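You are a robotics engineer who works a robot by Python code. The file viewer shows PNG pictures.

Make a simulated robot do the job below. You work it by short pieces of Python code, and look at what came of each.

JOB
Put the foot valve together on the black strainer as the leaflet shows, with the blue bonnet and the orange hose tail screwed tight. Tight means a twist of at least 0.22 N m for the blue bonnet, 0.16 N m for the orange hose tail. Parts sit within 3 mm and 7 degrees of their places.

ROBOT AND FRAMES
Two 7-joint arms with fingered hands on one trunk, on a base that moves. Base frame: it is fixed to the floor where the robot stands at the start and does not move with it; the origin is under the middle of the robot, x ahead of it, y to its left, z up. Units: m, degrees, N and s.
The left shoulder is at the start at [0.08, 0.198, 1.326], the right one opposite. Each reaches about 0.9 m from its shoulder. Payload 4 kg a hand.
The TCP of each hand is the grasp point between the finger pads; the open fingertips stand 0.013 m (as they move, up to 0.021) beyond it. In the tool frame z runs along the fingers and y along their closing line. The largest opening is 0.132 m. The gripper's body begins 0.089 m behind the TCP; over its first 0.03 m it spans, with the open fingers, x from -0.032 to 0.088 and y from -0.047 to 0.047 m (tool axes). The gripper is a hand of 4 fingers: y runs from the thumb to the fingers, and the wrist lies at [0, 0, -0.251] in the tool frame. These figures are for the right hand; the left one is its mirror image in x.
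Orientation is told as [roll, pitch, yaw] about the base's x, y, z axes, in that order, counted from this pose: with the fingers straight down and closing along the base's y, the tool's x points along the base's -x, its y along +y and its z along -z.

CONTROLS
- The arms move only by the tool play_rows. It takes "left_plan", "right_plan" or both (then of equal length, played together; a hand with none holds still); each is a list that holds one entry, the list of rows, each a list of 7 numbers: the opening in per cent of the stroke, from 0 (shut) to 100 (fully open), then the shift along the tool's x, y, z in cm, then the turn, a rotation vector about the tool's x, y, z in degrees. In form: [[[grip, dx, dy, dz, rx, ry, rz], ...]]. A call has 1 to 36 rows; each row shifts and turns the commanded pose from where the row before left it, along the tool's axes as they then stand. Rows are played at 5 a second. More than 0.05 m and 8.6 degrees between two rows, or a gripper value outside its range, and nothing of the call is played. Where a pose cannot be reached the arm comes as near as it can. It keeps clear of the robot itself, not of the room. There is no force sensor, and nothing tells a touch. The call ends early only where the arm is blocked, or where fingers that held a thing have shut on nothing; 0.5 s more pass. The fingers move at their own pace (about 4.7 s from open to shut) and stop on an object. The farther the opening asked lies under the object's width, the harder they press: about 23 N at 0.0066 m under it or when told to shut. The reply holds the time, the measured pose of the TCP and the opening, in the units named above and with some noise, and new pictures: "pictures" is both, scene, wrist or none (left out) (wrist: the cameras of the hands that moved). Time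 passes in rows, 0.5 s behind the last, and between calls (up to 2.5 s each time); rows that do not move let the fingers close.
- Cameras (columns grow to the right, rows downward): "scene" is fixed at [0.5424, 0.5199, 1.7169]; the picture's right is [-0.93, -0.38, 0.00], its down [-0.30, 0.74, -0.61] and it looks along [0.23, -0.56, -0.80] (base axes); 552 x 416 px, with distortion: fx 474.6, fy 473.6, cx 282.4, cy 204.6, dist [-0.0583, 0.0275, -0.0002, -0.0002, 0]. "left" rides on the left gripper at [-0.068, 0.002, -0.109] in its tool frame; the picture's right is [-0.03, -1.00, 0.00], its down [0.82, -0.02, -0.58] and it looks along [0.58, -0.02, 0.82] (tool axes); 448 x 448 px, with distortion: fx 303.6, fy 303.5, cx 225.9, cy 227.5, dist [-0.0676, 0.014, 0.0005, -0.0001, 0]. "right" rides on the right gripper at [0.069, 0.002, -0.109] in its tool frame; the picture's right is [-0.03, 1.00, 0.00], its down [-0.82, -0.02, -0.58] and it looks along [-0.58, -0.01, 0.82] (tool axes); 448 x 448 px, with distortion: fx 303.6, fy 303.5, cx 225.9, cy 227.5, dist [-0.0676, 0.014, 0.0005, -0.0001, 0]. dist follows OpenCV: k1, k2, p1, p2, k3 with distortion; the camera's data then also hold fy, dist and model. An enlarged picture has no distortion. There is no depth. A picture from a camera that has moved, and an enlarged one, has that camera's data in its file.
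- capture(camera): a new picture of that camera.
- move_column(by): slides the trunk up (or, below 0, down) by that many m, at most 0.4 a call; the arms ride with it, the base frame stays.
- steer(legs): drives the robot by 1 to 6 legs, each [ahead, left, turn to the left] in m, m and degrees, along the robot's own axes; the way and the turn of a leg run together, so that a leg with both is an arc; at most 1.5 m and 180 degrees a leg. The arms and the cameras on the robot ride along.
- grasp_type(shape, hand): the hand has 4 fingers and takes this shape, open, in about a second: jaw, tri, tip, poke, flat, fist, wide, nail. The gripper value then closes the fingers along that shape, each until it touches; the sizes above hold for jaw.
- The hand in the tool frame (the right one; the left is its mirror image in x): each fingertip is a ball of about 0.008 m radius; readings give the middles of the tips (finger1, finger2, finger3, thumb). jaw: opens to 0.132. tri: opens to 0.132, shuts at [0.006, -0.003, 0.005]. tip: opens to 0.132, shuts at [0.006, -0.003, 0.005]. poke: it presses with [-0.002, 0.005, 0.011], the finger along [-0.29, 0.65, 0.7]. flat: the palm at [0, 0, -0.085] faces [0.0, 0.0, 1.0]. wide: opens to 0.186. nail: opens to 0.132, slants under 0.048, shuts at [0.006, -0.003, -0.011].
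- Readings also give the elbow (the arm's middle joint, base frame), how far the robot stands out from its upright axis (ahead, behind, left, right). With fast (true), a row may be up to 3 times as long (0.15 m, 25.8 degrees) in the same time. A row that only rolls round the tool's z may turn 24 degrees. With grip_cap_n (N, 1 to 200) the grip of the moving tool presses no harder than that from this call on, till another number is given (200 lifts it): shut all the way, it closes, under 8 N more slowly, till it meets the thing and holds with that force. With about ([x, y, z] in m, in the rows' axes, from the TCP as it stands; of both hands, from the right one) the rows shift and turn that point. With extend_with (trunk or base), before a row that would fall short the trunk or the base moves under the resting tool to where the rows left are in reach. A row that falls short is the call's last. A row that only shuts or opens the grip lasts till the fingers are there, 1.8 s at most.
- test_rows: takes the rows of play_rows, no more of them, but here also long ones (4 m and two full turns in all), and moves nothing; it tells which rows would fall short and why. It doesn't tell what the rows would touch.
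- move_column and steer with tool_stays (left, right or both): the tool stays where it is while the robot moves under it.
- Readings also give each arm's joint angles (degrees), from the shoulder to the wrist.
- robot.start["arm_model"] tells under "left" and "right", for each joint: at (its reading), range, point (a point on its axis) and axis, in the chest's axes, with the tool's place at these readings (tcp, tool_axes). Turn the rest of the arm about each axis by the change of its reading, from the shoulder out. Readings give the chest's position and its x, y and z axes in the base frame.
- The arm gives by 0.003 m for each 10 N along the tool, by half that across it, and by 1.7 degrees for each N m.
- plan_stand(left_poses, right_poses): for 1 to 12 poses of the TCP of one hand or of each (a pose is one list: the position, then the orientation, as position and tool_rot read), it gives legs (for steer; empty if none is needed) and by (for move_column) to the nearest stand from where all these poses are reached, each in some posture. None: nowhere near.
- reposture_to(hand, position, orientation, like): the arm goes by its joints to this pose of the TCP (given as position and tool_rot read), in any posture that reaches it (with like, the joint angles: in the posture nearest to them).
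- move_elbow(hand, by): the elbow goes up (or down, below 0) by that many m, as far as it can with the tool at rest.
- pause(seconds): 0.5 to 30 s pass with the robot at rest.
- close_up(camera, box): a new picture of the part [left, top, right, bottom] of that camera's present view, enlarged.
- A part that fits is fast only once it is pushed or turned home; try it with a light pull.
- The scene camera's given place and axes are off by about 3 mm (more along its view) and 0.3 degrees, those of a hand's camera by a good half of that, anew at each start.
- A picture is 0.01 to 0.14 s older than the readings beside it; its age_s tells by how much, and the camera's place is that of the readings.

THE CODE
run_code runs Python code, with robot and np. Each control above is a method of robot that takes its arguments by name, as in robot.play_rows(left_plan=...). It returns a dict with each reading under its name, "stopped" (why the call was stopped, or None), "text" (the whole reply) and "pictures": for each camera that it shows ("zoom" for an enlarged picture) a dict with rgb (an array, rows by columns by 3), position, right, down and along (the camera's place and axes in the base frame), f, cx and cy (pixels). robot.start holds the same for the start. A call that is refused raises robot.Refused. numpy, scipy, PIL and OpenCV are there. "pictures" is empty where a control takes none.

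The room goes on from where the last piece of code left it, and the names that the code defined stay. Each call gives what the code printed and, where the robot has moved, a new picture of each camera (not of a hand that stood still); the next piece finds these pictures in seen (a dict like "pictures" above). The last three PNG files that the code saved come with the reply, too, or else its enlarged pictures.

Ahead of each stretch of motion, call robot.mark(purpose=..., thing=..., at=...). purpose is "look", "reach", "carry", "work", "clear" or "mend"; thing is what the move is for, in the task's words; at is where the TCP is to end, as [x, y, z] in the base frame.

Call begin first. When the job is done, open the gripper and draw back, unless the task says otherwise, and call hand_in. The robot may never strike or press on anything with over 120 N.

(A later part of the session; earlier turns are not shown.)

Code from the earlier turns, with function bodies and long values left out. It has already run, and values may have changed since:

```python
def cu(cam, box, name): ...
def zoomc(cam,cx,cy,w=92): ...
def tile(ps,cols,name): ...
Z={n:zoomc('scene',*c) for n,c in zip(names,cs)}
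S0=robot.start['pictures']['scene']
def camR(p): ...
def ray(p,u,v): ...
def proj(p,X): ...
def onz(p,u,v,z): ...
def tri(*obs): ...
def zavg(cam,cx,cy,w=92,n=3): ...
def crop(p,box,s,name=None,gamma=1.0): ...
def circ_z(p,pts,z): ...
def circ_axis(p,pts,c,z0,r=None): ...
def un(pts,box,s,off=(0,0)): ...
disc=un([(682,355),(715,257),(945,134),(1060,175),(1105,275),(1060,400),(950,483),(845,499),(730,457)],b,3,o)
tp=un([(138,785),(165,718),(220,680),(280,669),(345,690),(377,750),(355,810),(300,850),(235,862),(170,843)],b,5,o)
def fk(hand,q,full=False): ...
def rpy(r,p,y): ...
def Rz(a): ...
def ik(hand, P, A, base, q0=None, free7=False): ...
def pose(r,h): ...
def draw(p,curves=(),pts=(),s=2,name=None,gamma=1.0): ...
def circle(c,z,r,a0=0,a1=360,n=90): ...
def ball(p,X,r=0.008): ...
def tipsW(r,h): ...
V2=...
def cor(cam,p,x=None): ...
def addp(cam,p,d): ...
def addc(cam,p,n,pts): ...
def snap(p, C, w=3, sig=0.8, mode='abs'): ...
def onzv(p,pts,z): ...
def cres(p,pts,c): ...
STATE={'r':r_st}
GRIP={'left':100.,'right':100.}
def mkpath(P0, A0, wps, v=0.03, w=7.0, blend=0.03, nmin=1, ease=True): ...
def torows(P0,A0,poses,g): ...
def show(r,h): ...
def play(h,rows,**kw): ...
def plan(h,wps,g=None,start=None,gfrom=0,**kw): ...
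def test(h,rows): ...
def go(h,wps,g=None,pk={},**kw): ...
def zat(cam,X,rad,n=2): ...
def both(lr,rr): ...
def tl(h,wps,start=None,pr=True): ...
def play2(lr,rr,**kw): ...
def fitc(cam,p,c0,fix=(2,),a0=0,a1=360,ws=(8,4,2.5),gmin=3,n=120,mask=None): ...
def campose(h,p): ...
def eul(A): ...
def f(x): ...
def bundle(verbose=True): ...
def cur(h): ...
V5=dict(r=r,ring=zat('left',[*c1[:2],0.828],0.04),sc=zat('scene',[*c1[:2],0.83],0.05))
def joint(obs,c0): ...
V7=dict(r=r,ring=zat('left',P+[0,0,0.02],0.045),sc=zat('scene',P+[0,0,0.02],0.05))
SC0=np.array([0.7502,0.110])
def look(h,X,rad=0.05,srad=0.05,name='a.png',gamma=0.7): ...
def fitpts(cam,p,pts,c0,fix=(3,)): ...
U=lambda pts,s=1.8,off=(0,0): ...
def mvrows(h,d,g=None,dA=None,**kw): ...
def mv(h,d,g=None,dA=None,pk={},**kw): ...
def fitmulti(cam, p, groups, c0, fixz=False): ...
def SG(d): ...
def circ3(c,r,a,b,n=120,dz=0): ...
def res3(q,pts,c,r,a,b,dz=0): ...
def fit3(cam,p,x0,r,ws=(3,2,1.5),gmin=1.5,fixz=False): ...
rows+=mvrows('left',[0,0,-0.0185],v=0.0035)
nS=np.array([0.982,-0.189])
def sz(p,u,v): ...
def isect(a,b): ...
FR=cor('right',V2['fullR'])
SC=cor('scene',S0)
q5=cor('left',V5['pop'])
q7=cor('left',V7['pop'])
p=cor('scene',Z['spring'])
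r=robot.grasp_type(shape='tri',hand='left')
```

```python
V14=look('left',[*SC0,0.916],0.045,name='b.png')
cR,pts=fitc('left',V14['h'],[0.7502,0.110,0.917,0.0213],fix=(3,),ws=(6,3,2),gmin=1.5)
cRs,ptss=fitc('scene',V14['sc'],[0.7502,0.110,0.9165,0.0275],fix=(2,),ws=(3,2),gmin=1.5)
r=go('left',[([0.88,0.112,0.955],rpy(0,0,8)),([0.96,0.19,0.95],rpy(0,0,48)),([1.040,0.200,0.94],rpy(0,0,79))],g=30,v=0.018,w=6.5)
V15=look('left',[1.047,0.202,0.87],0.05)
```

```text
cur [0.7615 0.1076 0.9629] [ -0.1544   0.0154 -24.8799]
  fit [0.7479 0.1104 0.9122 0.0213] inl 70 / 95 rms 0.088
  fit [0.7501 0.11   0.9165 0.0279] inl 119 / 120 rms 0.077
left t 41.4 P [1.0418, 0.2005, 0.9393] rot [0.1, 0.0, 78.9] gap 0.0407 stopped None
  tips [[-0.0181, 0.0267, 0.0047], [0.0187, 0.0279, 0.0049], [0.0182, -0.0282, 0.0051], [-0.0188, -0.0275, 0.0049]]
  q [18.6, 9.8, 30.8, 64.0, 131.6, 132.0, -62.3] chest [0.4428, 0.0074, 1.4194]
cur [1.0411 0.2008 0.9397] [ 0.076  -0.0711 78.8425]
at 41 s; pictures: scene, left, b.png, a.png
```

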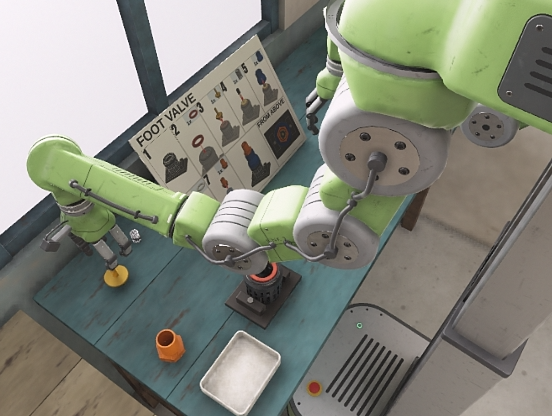

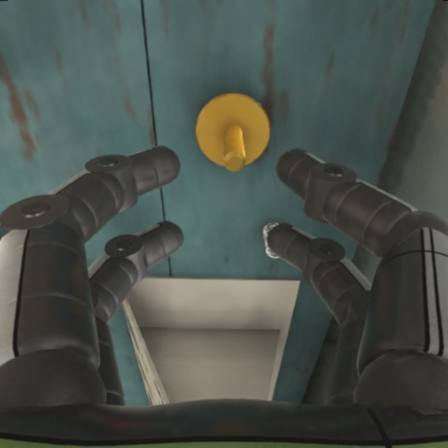

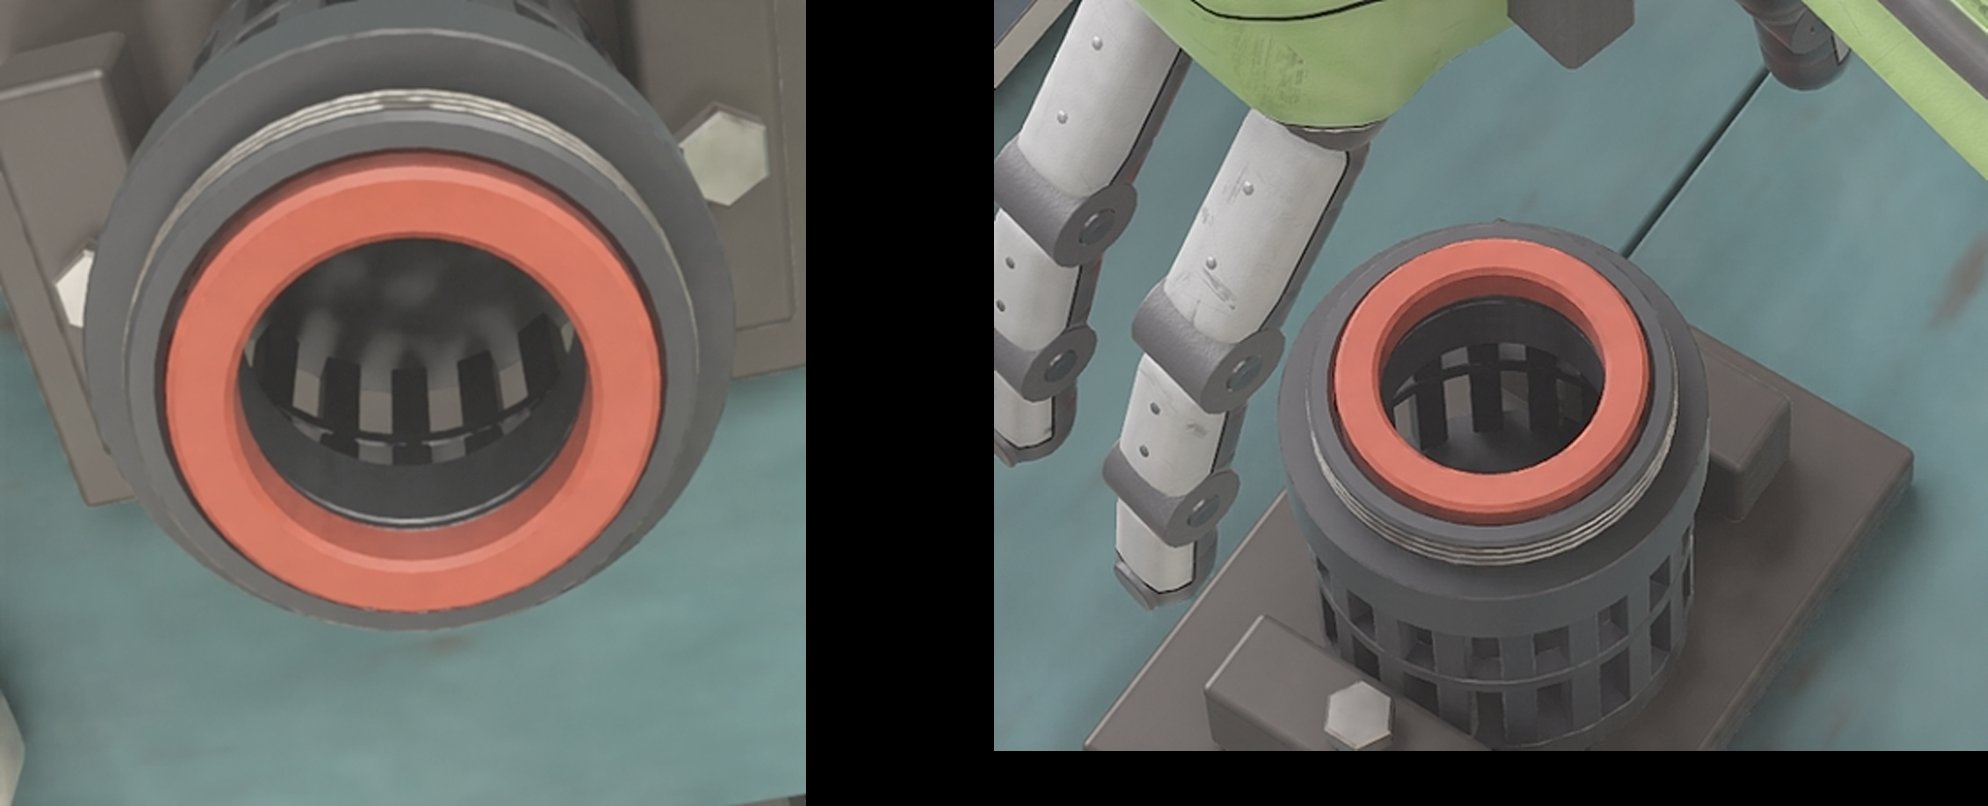

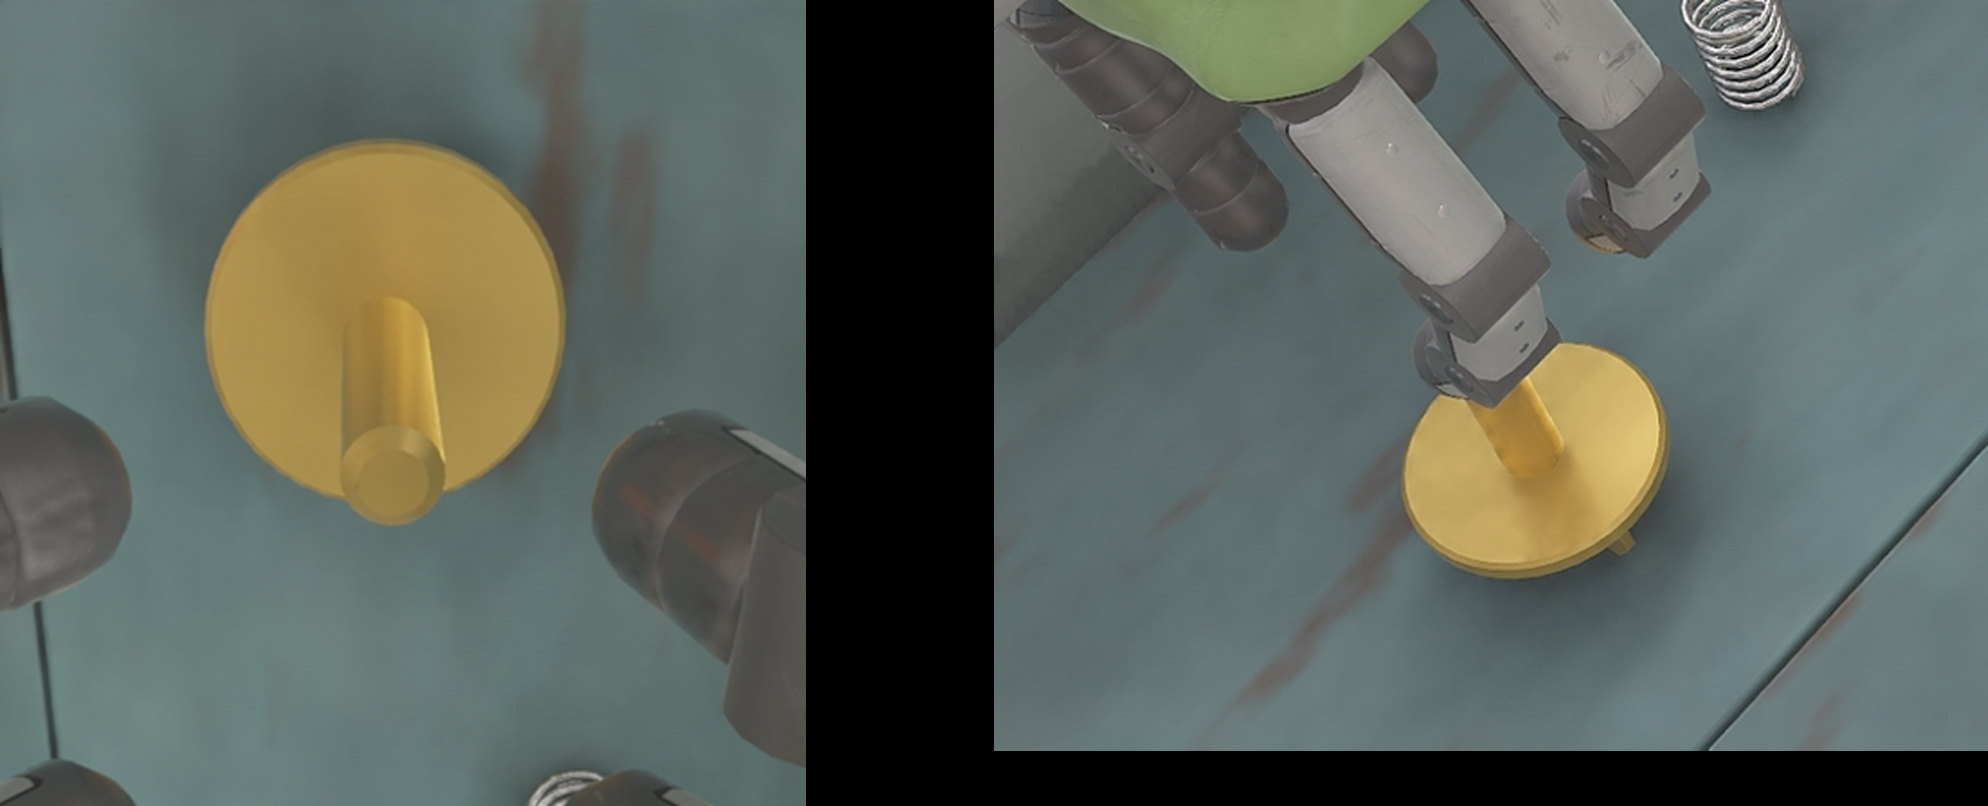

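```python
p=V15['h'];ql=cor('left',p);qs=cor('scene',Z['poppet'])
top_l=U([(393,483)])[0];top_s=un([(767,93)],(180,110),3,(600,0))[0]
print(tri((ql,*top_l),(qs,*top_s)))
cd,_=fitc('left',p,[1.047,0.2025,0.8395,0.0254],fix=(2,),ws=(8,4,2))
print(onz(ql,*top_l,0.892))
F=cor('left',V15['full']);print('leaflet foot',onz(F,300,281,0.823),onz(F,420,0,0.821)[:2]@nS,onz(F,378,170,0.821)[:2]@nS)
POP=cd[:2].copy()
A=rpy(0,0,79);tgt=np.r_[POP,0.914]-A@np.array([-0.004,-0.002,0])
r=go('left',[(tgt,A)],g=14,v=0.008,nmin=6)
V16=look('left',[*POP,0.895],0.045)
```

```text
(array([1.0455, 0.2038, 0.8954]), [np.float64(0.0003592008060985091), np.float64(0.0003592008060985011)])
  fit [1.0453 0.2021 0.8395 0.026 ] inl 104 / 109 rms 0.068
[1.0454 0.202  0.892 ]
leaflet foot [1.09   0.0305 0.823 ] 1.1032234908015095 1.1098312724071764
left t 43.6 P [1.0422, 0.199, 0.9143] rot [0.1, -0.2, 78.8] gap 0.0178 stopped None
  tips [[-0.0179, 0.0167, 0.0047], [0.0177, 0.0164, 0.005], [0.0182, -0.0178, 0.0049], [-0.0187, -0.017, 0.0044]]
  q [18.2, 11.0, 26.7, 63.2, 135.5, 125.8, -58.0] chest [0.443, 0.0075, 1.4194]
cur [1.0414 0.1989 0.9142] [ 0.0942 -0.1599 78.8115]
at 44 s; pictures: scene, left, a.png
```

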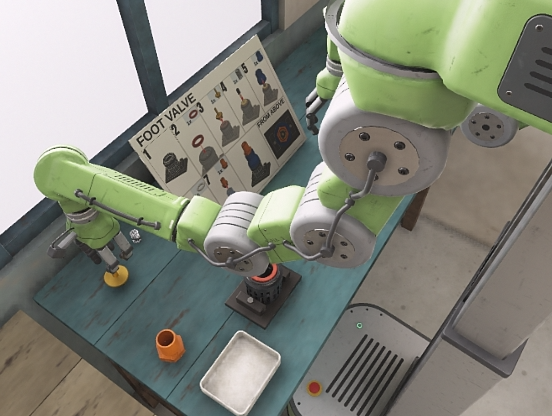

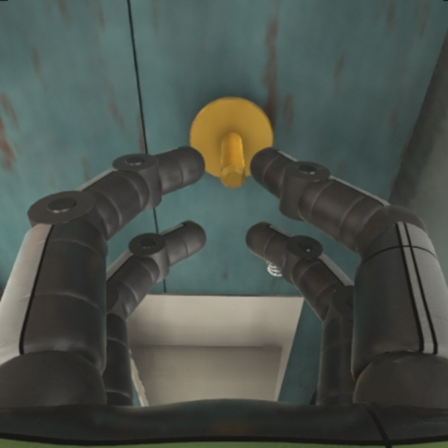

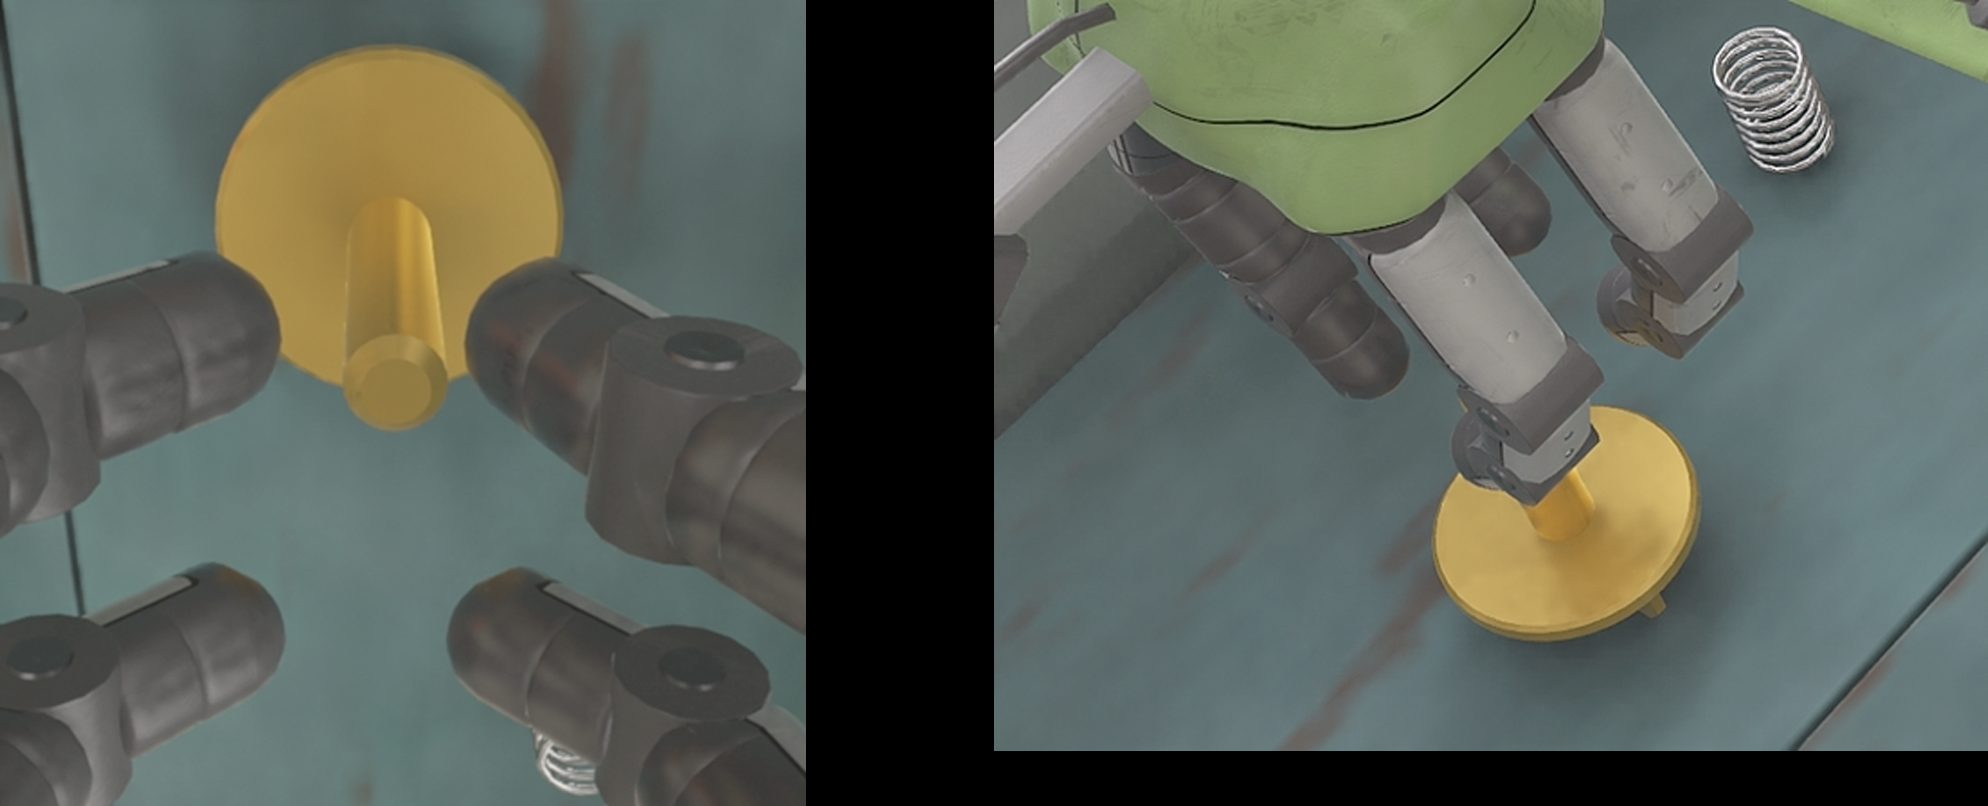

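```python
p=V16['h'];ql=cor('left',p)
X,e=tri((ql,*U([(396,390)])[0]),(qs,*top_s));print(X,e)
cd,_=fitc('left',p,[*POP,0.8395,0.026],fix=(2,),ws=(8,4,2))
cd2,_=fitc('left',p,[*POP,0.843,0.0255],fix=(3,),ws=(8,4,2))
POP=np.array([1.0456,0.2032])
A=rpy(0,0,79);tgt=np.r_[POP,0.886]-A@np.array([-0.0183,-0.0002,0]);print(tgt)
robot.mark(purpose='reach',thing='yellow poppet',at=[float(x) for x in tgt])
r=go('left',[(tgt+[0,0,0.022],A),(tgt,A)],g=19,v=0.007,blend=0.005)
V17=look('left',[*POP,0.872],0.04)
```

```text
[1.045  0.2047 0.8958] [np.float64(0.0002723608546584161), np.float64(0.00027236085465847954)]
  fit [1.0446 0.2032 0.8395 0.026 ] inl 68 / 76 rms 0.079
  fit [1.0447 0.2044 0.8428 0.0255] inl 69 / 77 rms 0.082
[1.0419 0.1853 0.886 ]
left t 45.5 P [1.043, 0.1841, 0.8881] rot [0.0, 0.3, 79.3] gap 0.0249 stopped None
  tips [[-0.0177, 0.0208, 0.0044], [0.0184, 0.0214, 0.0055], [0.019, -0.0208, 0.0052], [-0.0187, -0.021, 0.0044]]
  q [16.8, 12.7, 22.3, 61.6, 139.9, 119.1, -52.2] chest [0.443, 0.0074, 1.4194]
cur [1.043  0.184  0.8872] [-0.0825  0.3153 79.2679]
at 46 s; pictures: scene, left, a.png
```

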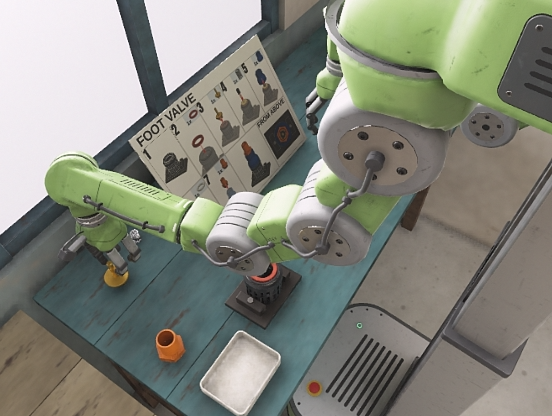

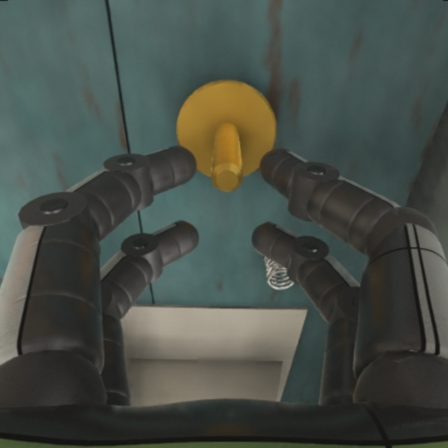

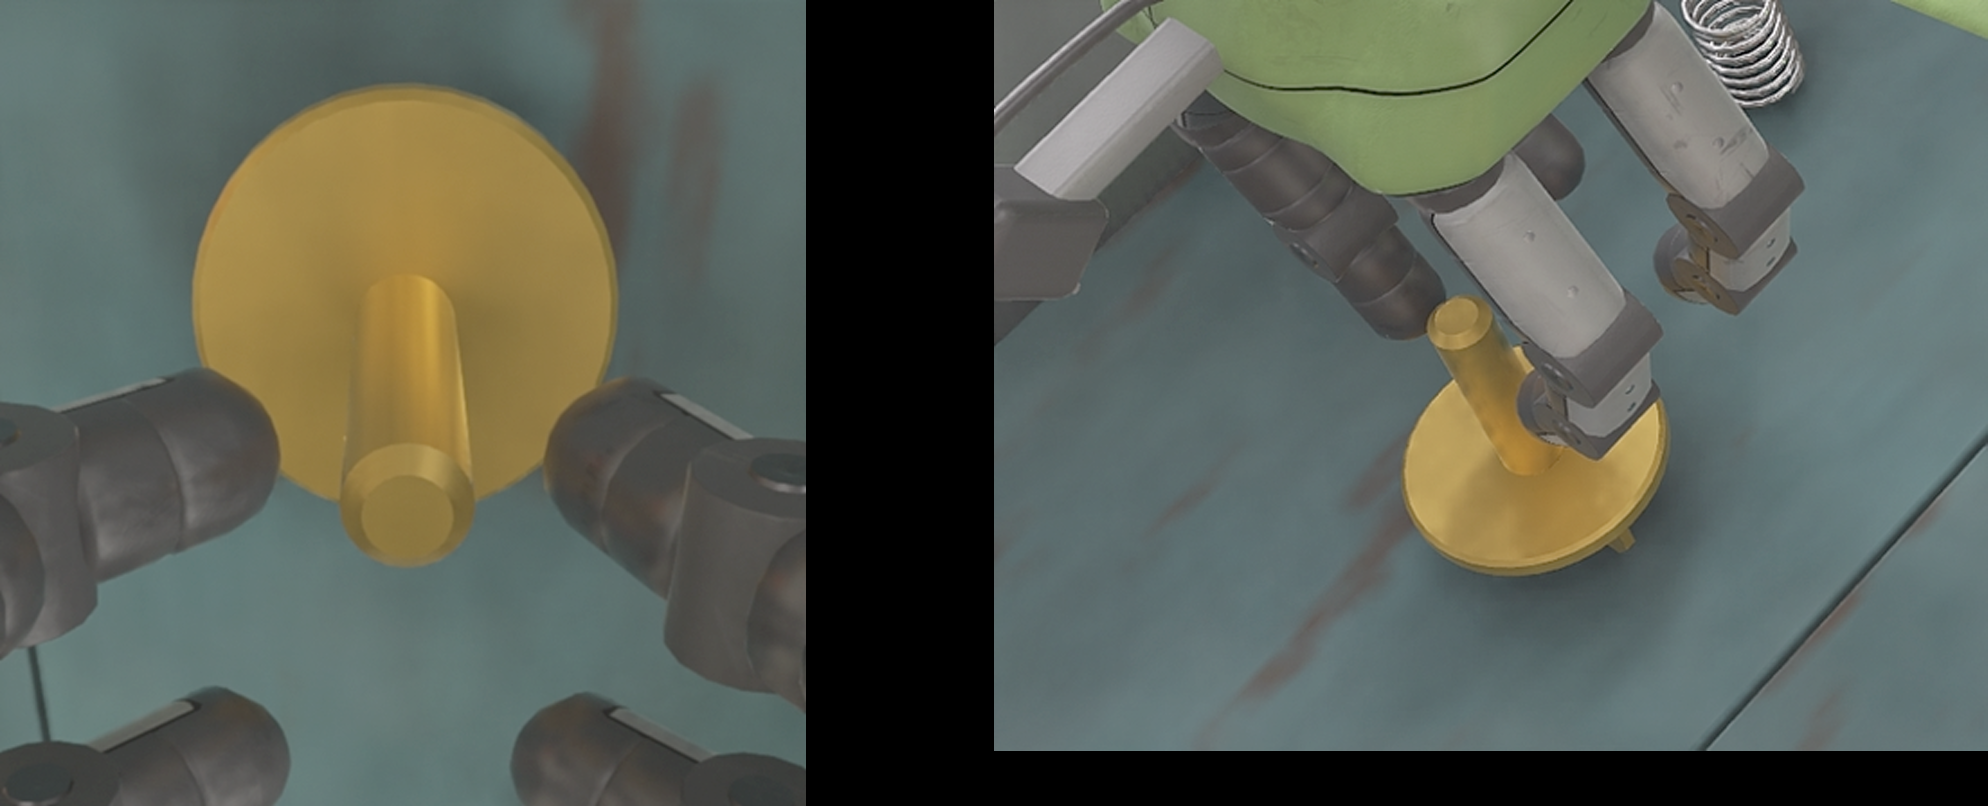

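```python
p=V17['h'];ql=cor('left',p);P,A=campose('left',p)
X,e=tri((ql,*U([(407,519)])[0]),(qs,*top_s));print(X,e,'tool',A.T@(X-P))
cd2,_=fitc('left',p,[*POP,0.843,0.0255],fix=(3,),ws=(8,4,2));print('tool',A.T@(cd2[:3]-P))
c3=fitpts('left',p,U([(340,505),(360,461),(407,443),(455,461),(475,505),(455,550),(407,568),(360,550)]),[*POP,0.893,0.006]);print('tool',A.T@(c3[:3]-P))
W=P+np.array(r['left_fingertips'])@A.T;q2=cor('scene',V17['sc'])
draw(q2,[ball(q2,x,0.0084) for x in W]+[np.array([W[0],W[3]]),np.array([X,X-[0,0,0.052]])],[np.r_[X[:2],W[0][2]]],s=2.5,name='a.png',gamma=0.6);None
```

```text
[1.0458 0.2035 0.8952] [np.float64(0.0006400542342091867), np.float64(0.0006400542342090778)] tool [-0.0197  0.0009 -0.0084]
  fit [1.0458 0.2029 0.8432 0.0255] inl 78 / 85 rms 0.066
tool [-0.0194  0.0009  0.0436]
  pts [1.0459 0.2032 0.8938 0.006 ] rms 0.040
tool [-0.0194  0.0006 -0.007 ]
at 46 s; pictures: a.png
```

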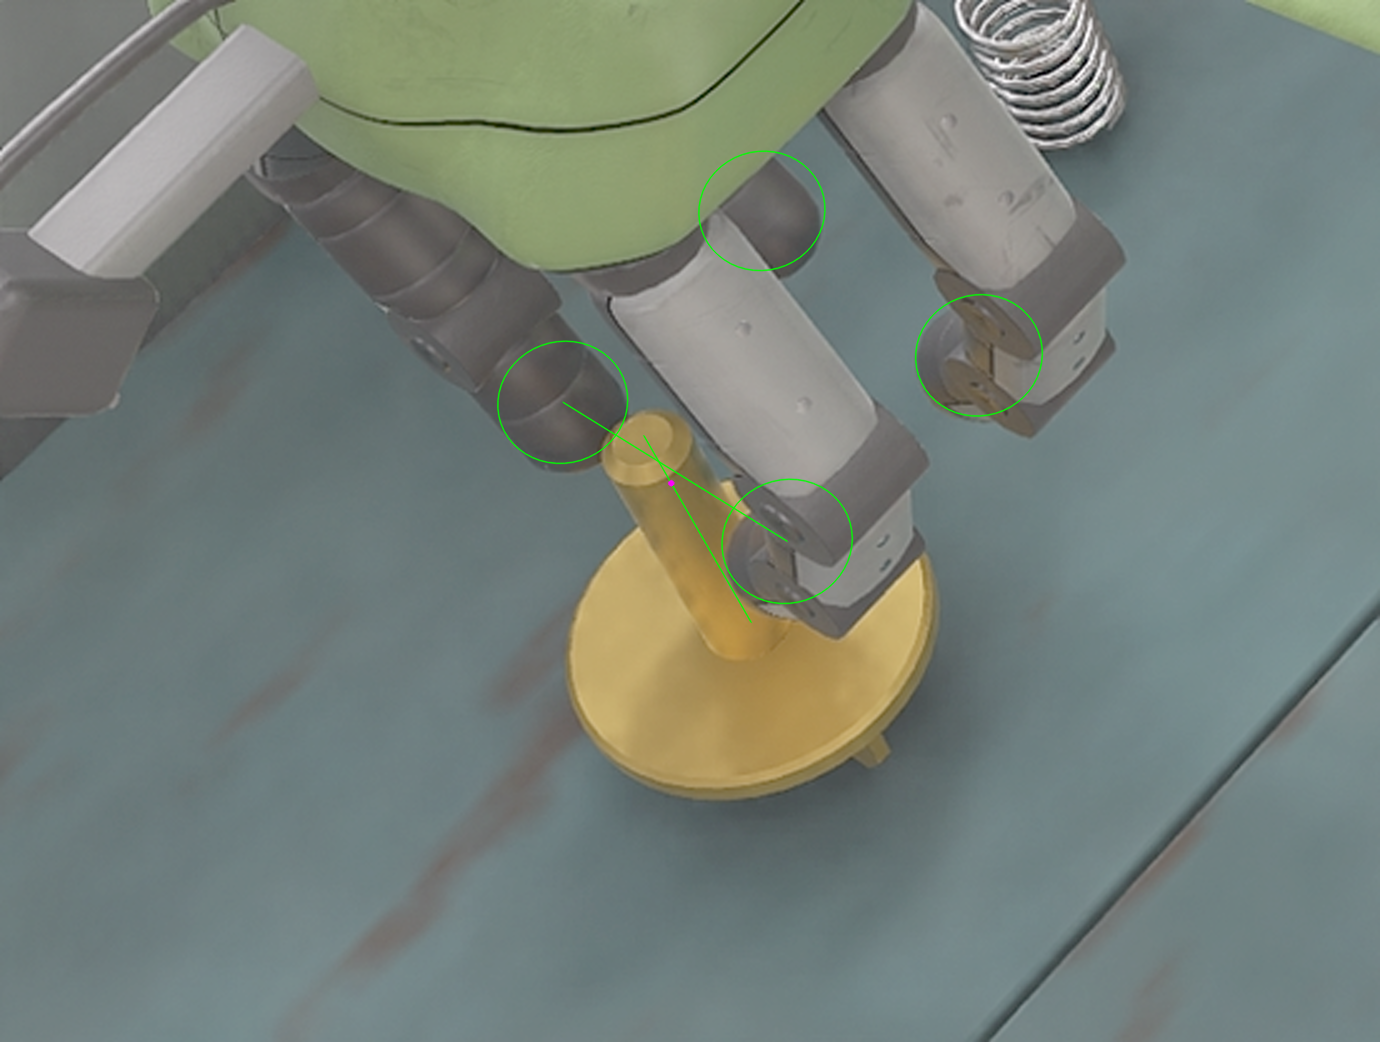

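```python
r=play('left',[[19,-0.12,0.07,0.1,0,0,0],[19,0,0,0,0,0,0],[0,0,0,0,0,0,0],[0,0,0,0,0,0,0]],grip_cap_n=12)
V18=look('left',[*POP,0.872],0.04)
```

```text
left t 48.1 P [1.0425, 0.1863, 0.8866] rot [-0.1, 0.4, 79.4] gap 0.0038 stopped None
  tips [[-0.0181, 0.0114, 0.007], [0.0177, 0.0066, 0.0052], [0.0178, -0.0048, 0.0045], [-0.0187, -0.0118, 0.0049]]
  q [17.0, 12.5, 22.4, 61.8, 140.0, 119.1, -52.3] chest [0.443, 0.0075, 1.4195]
cur [1.0419 0.1866 0.8861] [-0.1349  0.363  79.3273]
at 48 s; pictures: scene, left, a.png
```

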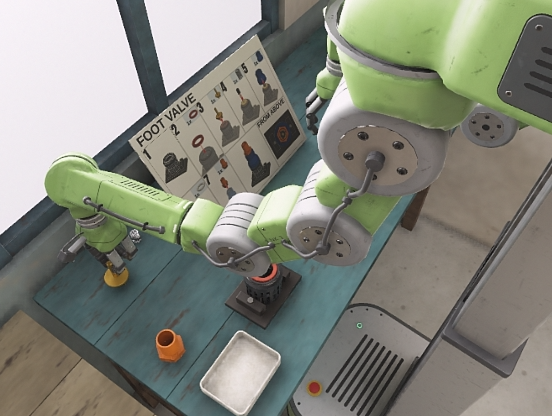

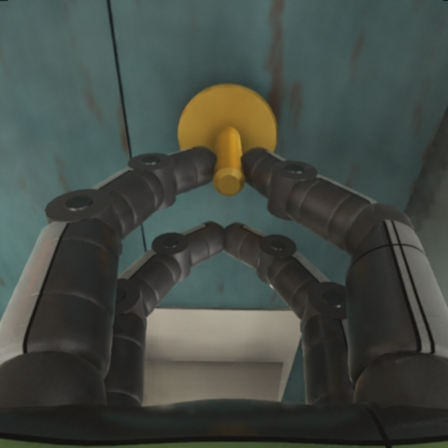

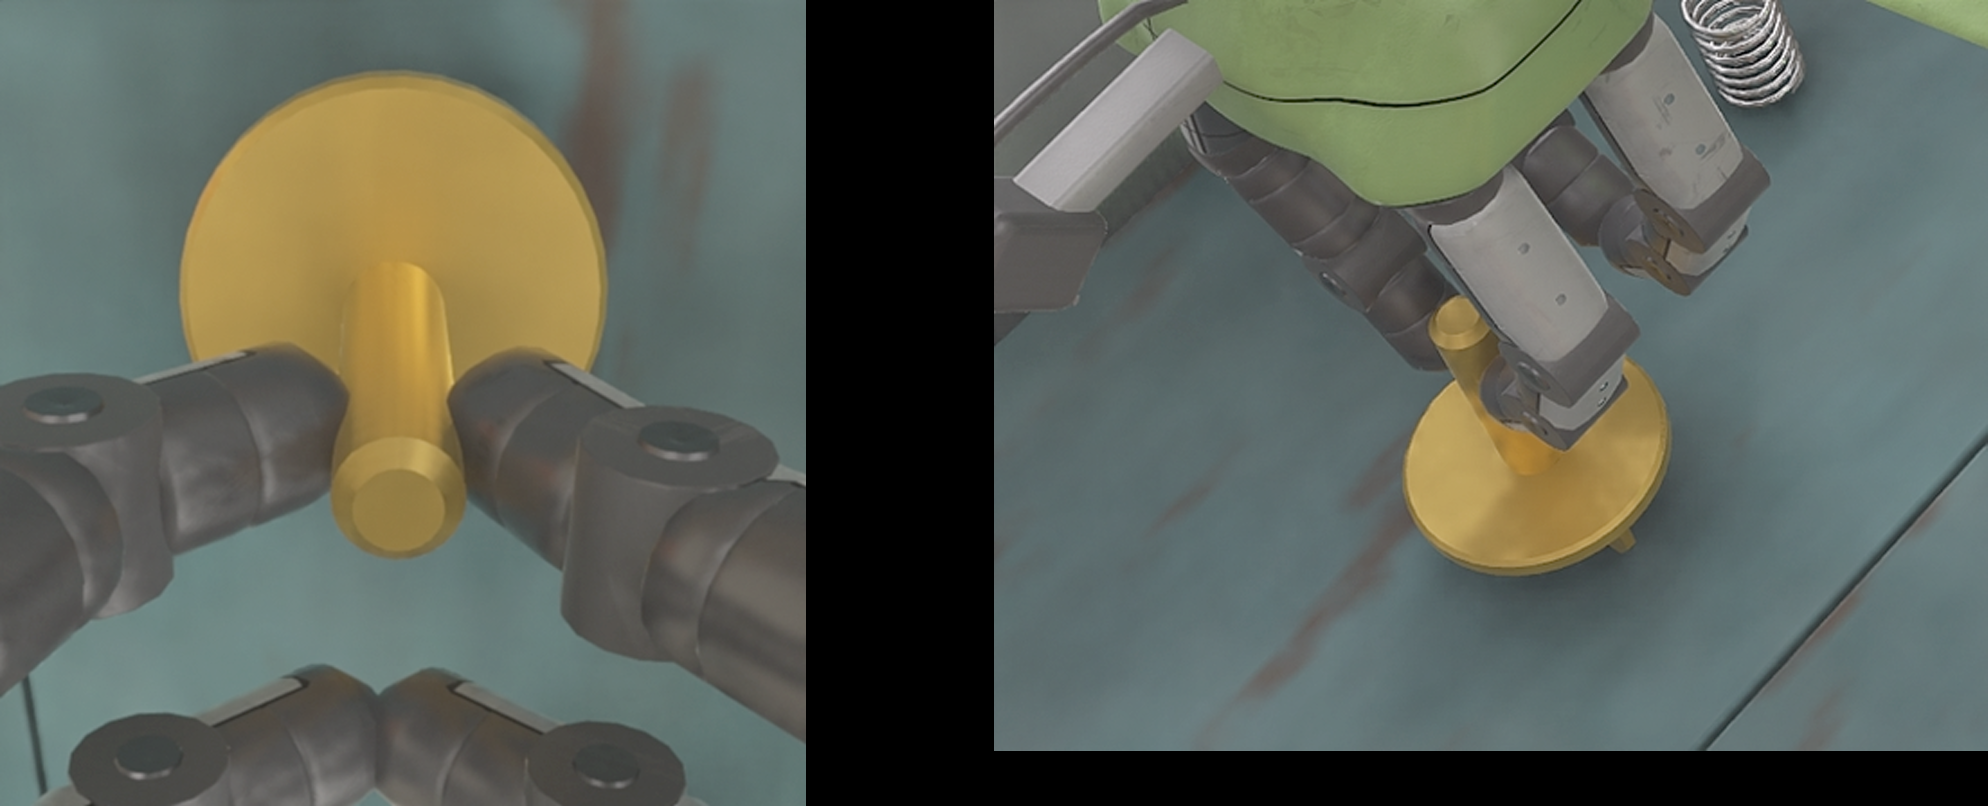

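```python
robot.mark(purpose='carry',thing='yellow poppet',at=[0.742,0.094,0.965])
r=mv('left',[-0.002,0,0.03],v=0.008)
p=zat('left',[*POP,0.885],0.04);P,A=campose('left',p)
cd2,pts=fitc('left',p,[*(P+A@np.array([-0.0183,0,0.043])),0.0255],fix=(3,),ws=(10,4,2));tl_=A.T@(cd2[:3]-P);print('tool',tl_)
assert len(pts)>40 and abs(tl_[2]-0.043)<0.005 and abs(tl_[0]+0.018)<0.005
A=rpy(0,0,62);tgt=np.r_[SC0,0.998]-A@np.array([-0.0183,0,0])
r=go('left',[([0.96,0.148,0.975],rpy(0,0,75)),([0.88,0.098,0.998],rpy(0,0,70)),([0.80,0.092,1.003],rpy(0,0,66)),(tgt,A)],v=0.016)
V19=look('left',[*SC0,0.94],0.055)
```

```text
left t 49.7 P [1.0405, 0.1862, 0.9157] rot [-0.1, 0.4, 79.4] gap 0.0046 stopped None
  tips [[-0.0181, 0.0112, 0.005], [0.0186, 0.0064, 0.0038], [0.018, -0.0046, 0.0045], [-0.0195, -0.0119, 0.0048]]
  q [17.0, 10.4, 27.0, 64.0, 135.7, 126.4, -56.6] chest [0.4431, 0.0075, 1.4194]
  fit [1.0444 0.2031 0.8742 0.0255] inl 74 / 75 rms 0.068
tool [-0.0176 -0.0007  0.0429]
left t 55.1 P [0.7401, 0.0942, 0.9968] rot [0.0, -0.2, 61.7] gap 0.0043 stopped None
  tips [[-0.0181, 0.0112, 0.005], [0.0186, 0.0064, 0.0038], [0.018, -0.0046, 0.0045], [-0.0186, -0.0118, 0.0051]]
  q [-10.9, -53.1, 50.3, 116.2, 118.6, 149.3, -62.9] chest [0.4401, 0.0083, 1.4311]
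cur [0.7406 0.0936 0.9966] [-0.0509 -0.1787 61.7325]
at 55 s; pictures: scene, left, a.png
```

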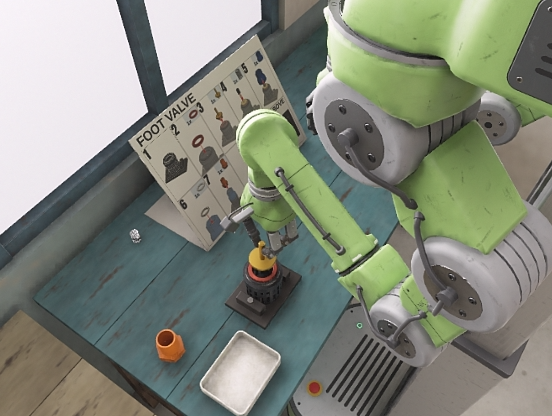

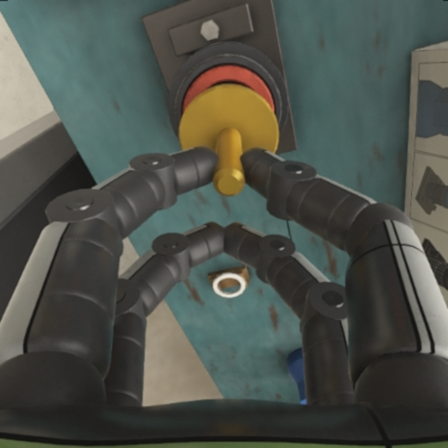

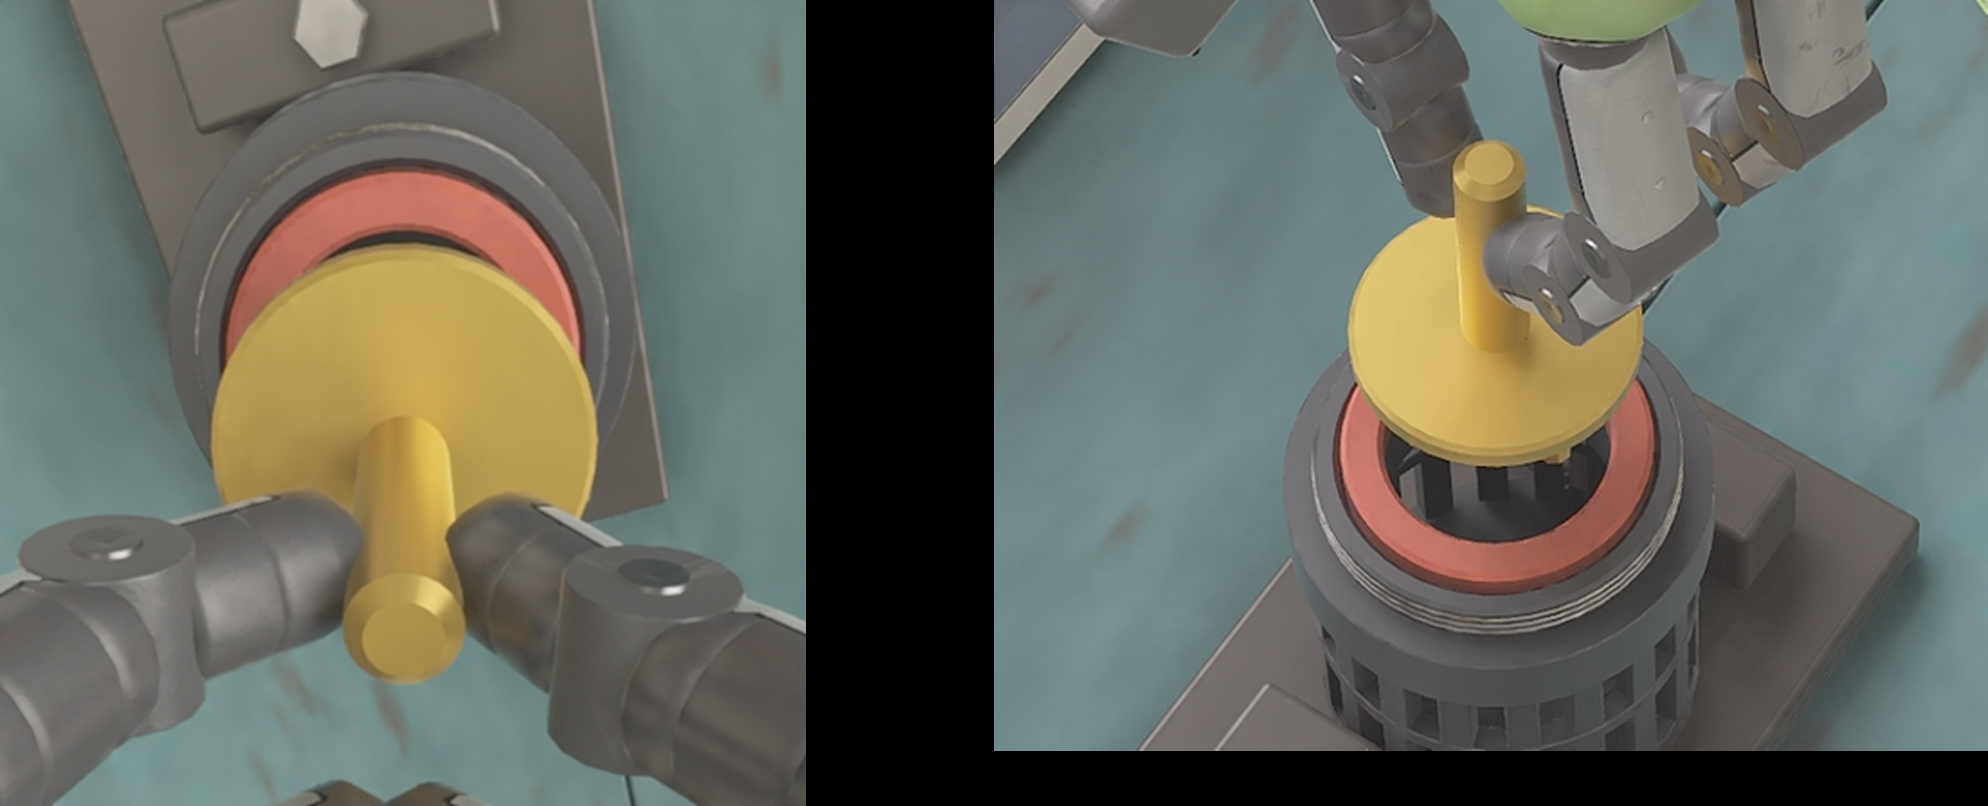

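```python
def combine(*obs):
    # obs: (camera position, offset xy as that camera sees it); keep only what is across each camera's view
    N=[];b=[]
    for cp,d in obs:
        u=np.array(cp)[:2]-SC0;u/=np.linalg.norm(u);n=np.array([-u[1],u[0]]);N.append(n);b.append(n@np.array(d)[:2])
    return np.linalg.lstsq(np.array(N),np.array(b),rcond=None)[0]
p=V19['h'];p2=V19['sc'];ql=cor('left',p);q2=cor('scene',p2)
V19['washer']=zavg('left',229,283,75,2)
cd,_=fitc('left',p,[0.749,0.11,0.9535,0.0255],fix=(3,),ws=(10,4,2))
cr,_=fitc('left',p,[*SC0,0.9160,0.0281],fix=(2,3),a0=-20,a1=145,ws=(6,3,2))
cd2,_=fitc('scene',p2,[0.749,0.11,cd[2]-0.0005,0.0255],fix=(2,),a0=-60,a1=200,ws=(6,3,2))
print((cd-cr)[:3]*1000,(cd2-cRs)[:3]*1000,combine((ql['position'],cd-cr),(q2['position'],cd2-cRs))*1000)
zt=cd[2]+0.0525
t1=onz(ql,*U([(404,638)])[0],zt);t2=onz(q2,*U([(1490,164)],1.8,(994,0))[0],zt)
print('top',(t1-cr[:3])*1000,(t2-cRs[:3])*1000,combine((ql['position'],t1-cr[:3]),(q2['position'],t2-cRs[:3]))*1000)
tile([draw(ql,[circle(cd,*cd[2:]),circle(cr,*cr[2:])],s=1.5,gamma=.7),draw(q2,[circle(cd2,*cd2[2:]),circle(cRs,*cRs[2:])],s=1.5,gamma=.7)],2,'a.png')
```

```text
fit [0.7495 0.1086 0.9537 0.0255] inl 58 / 60 rms 0.064
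  fit [0.7501 0.1096 0.916  0.0281] inl 120 / 120 rms 0.083
  fit [0.7493 0.1087 0.9532 0.0263] inl 56 / 94 rms 0.105
[-0.5974 -0.9446 37.7092] [-0.8633 -1.2728 36.7092] [-0.8045 -1.3882]
top [-0.8042 -0.4619 90.2092] [-1.4122 -1.5665 89.7092] [-1.3642 -1.6608]
at 55 s; pictures: a.png
```

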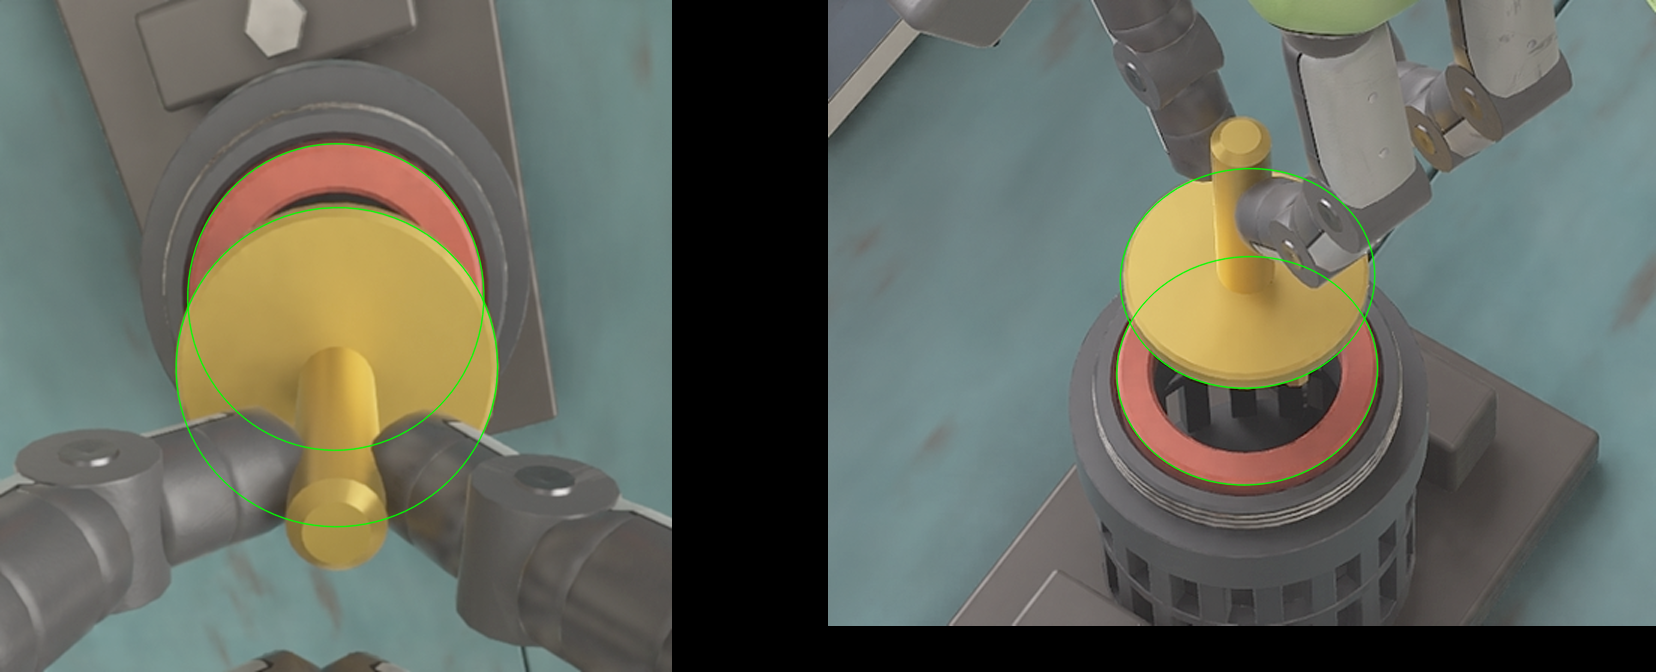

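```python
P,A=cur('left')
r=play('left',plan('left',[(P+[0.0007,0.0012,-0.008],A),(P+[0.0007,0.0012,-0.024],A)],start=(P,A),v=0.004,blend=0.002))
V20=look('left',[*SC0,0.93],0.055)
p=V20['h'];p2=V20['sc'];ql=cor('left',p);q2=cor('scene',p2)
cd,_=fitc('left',p,[0.750,0.11,0.93,0.0255],fix=(3,),ws=(10,4,2));P,A=campose('left',p);print('tool',A.T@(cd[:3]-P))
cd2,_=fitc('scene',p2,[0.750,0.11,cd[2]-0.0005,0.026],fix=(2,),a0=-60,a1=200,ws=(4,3,2));print((cd2-cRs)[:3]*1000)
```

```text
left t 57.1 P [0.7418, 0.0944, 0.9731] rot [0.1, -0.1, 61.8] gap 0.0043 stopped None
  tips [[-0.0181, 0.0112, 0.005], [0.0186, 0.0064, 0.0038], [0.018, -0.0046, 0.0045], [-0.0186, -0.0118, 0.0051]]
  q [-10.2, -51.2, 45.9, 115.1, 124.7, 141.6, -57.5] chest [0.44, 0.0083, 1.4311]
cur [0.7411 0.0951 0.9721] [ 0.0167 -0.0889 61.8519]
  fit [0.7496 0.1107 0.9291 0.0255] inl 69 / 74 rms 0.074
tool [-0.0175 -0.0004  0.0427]
  fit [0.7511 0.1096 0.9286 0.0255] inl 102 / 109 rms 0.068
[ 0.9288 -0.3865 12.1423]
at 57 s; pictures: scene, left, a.png
```

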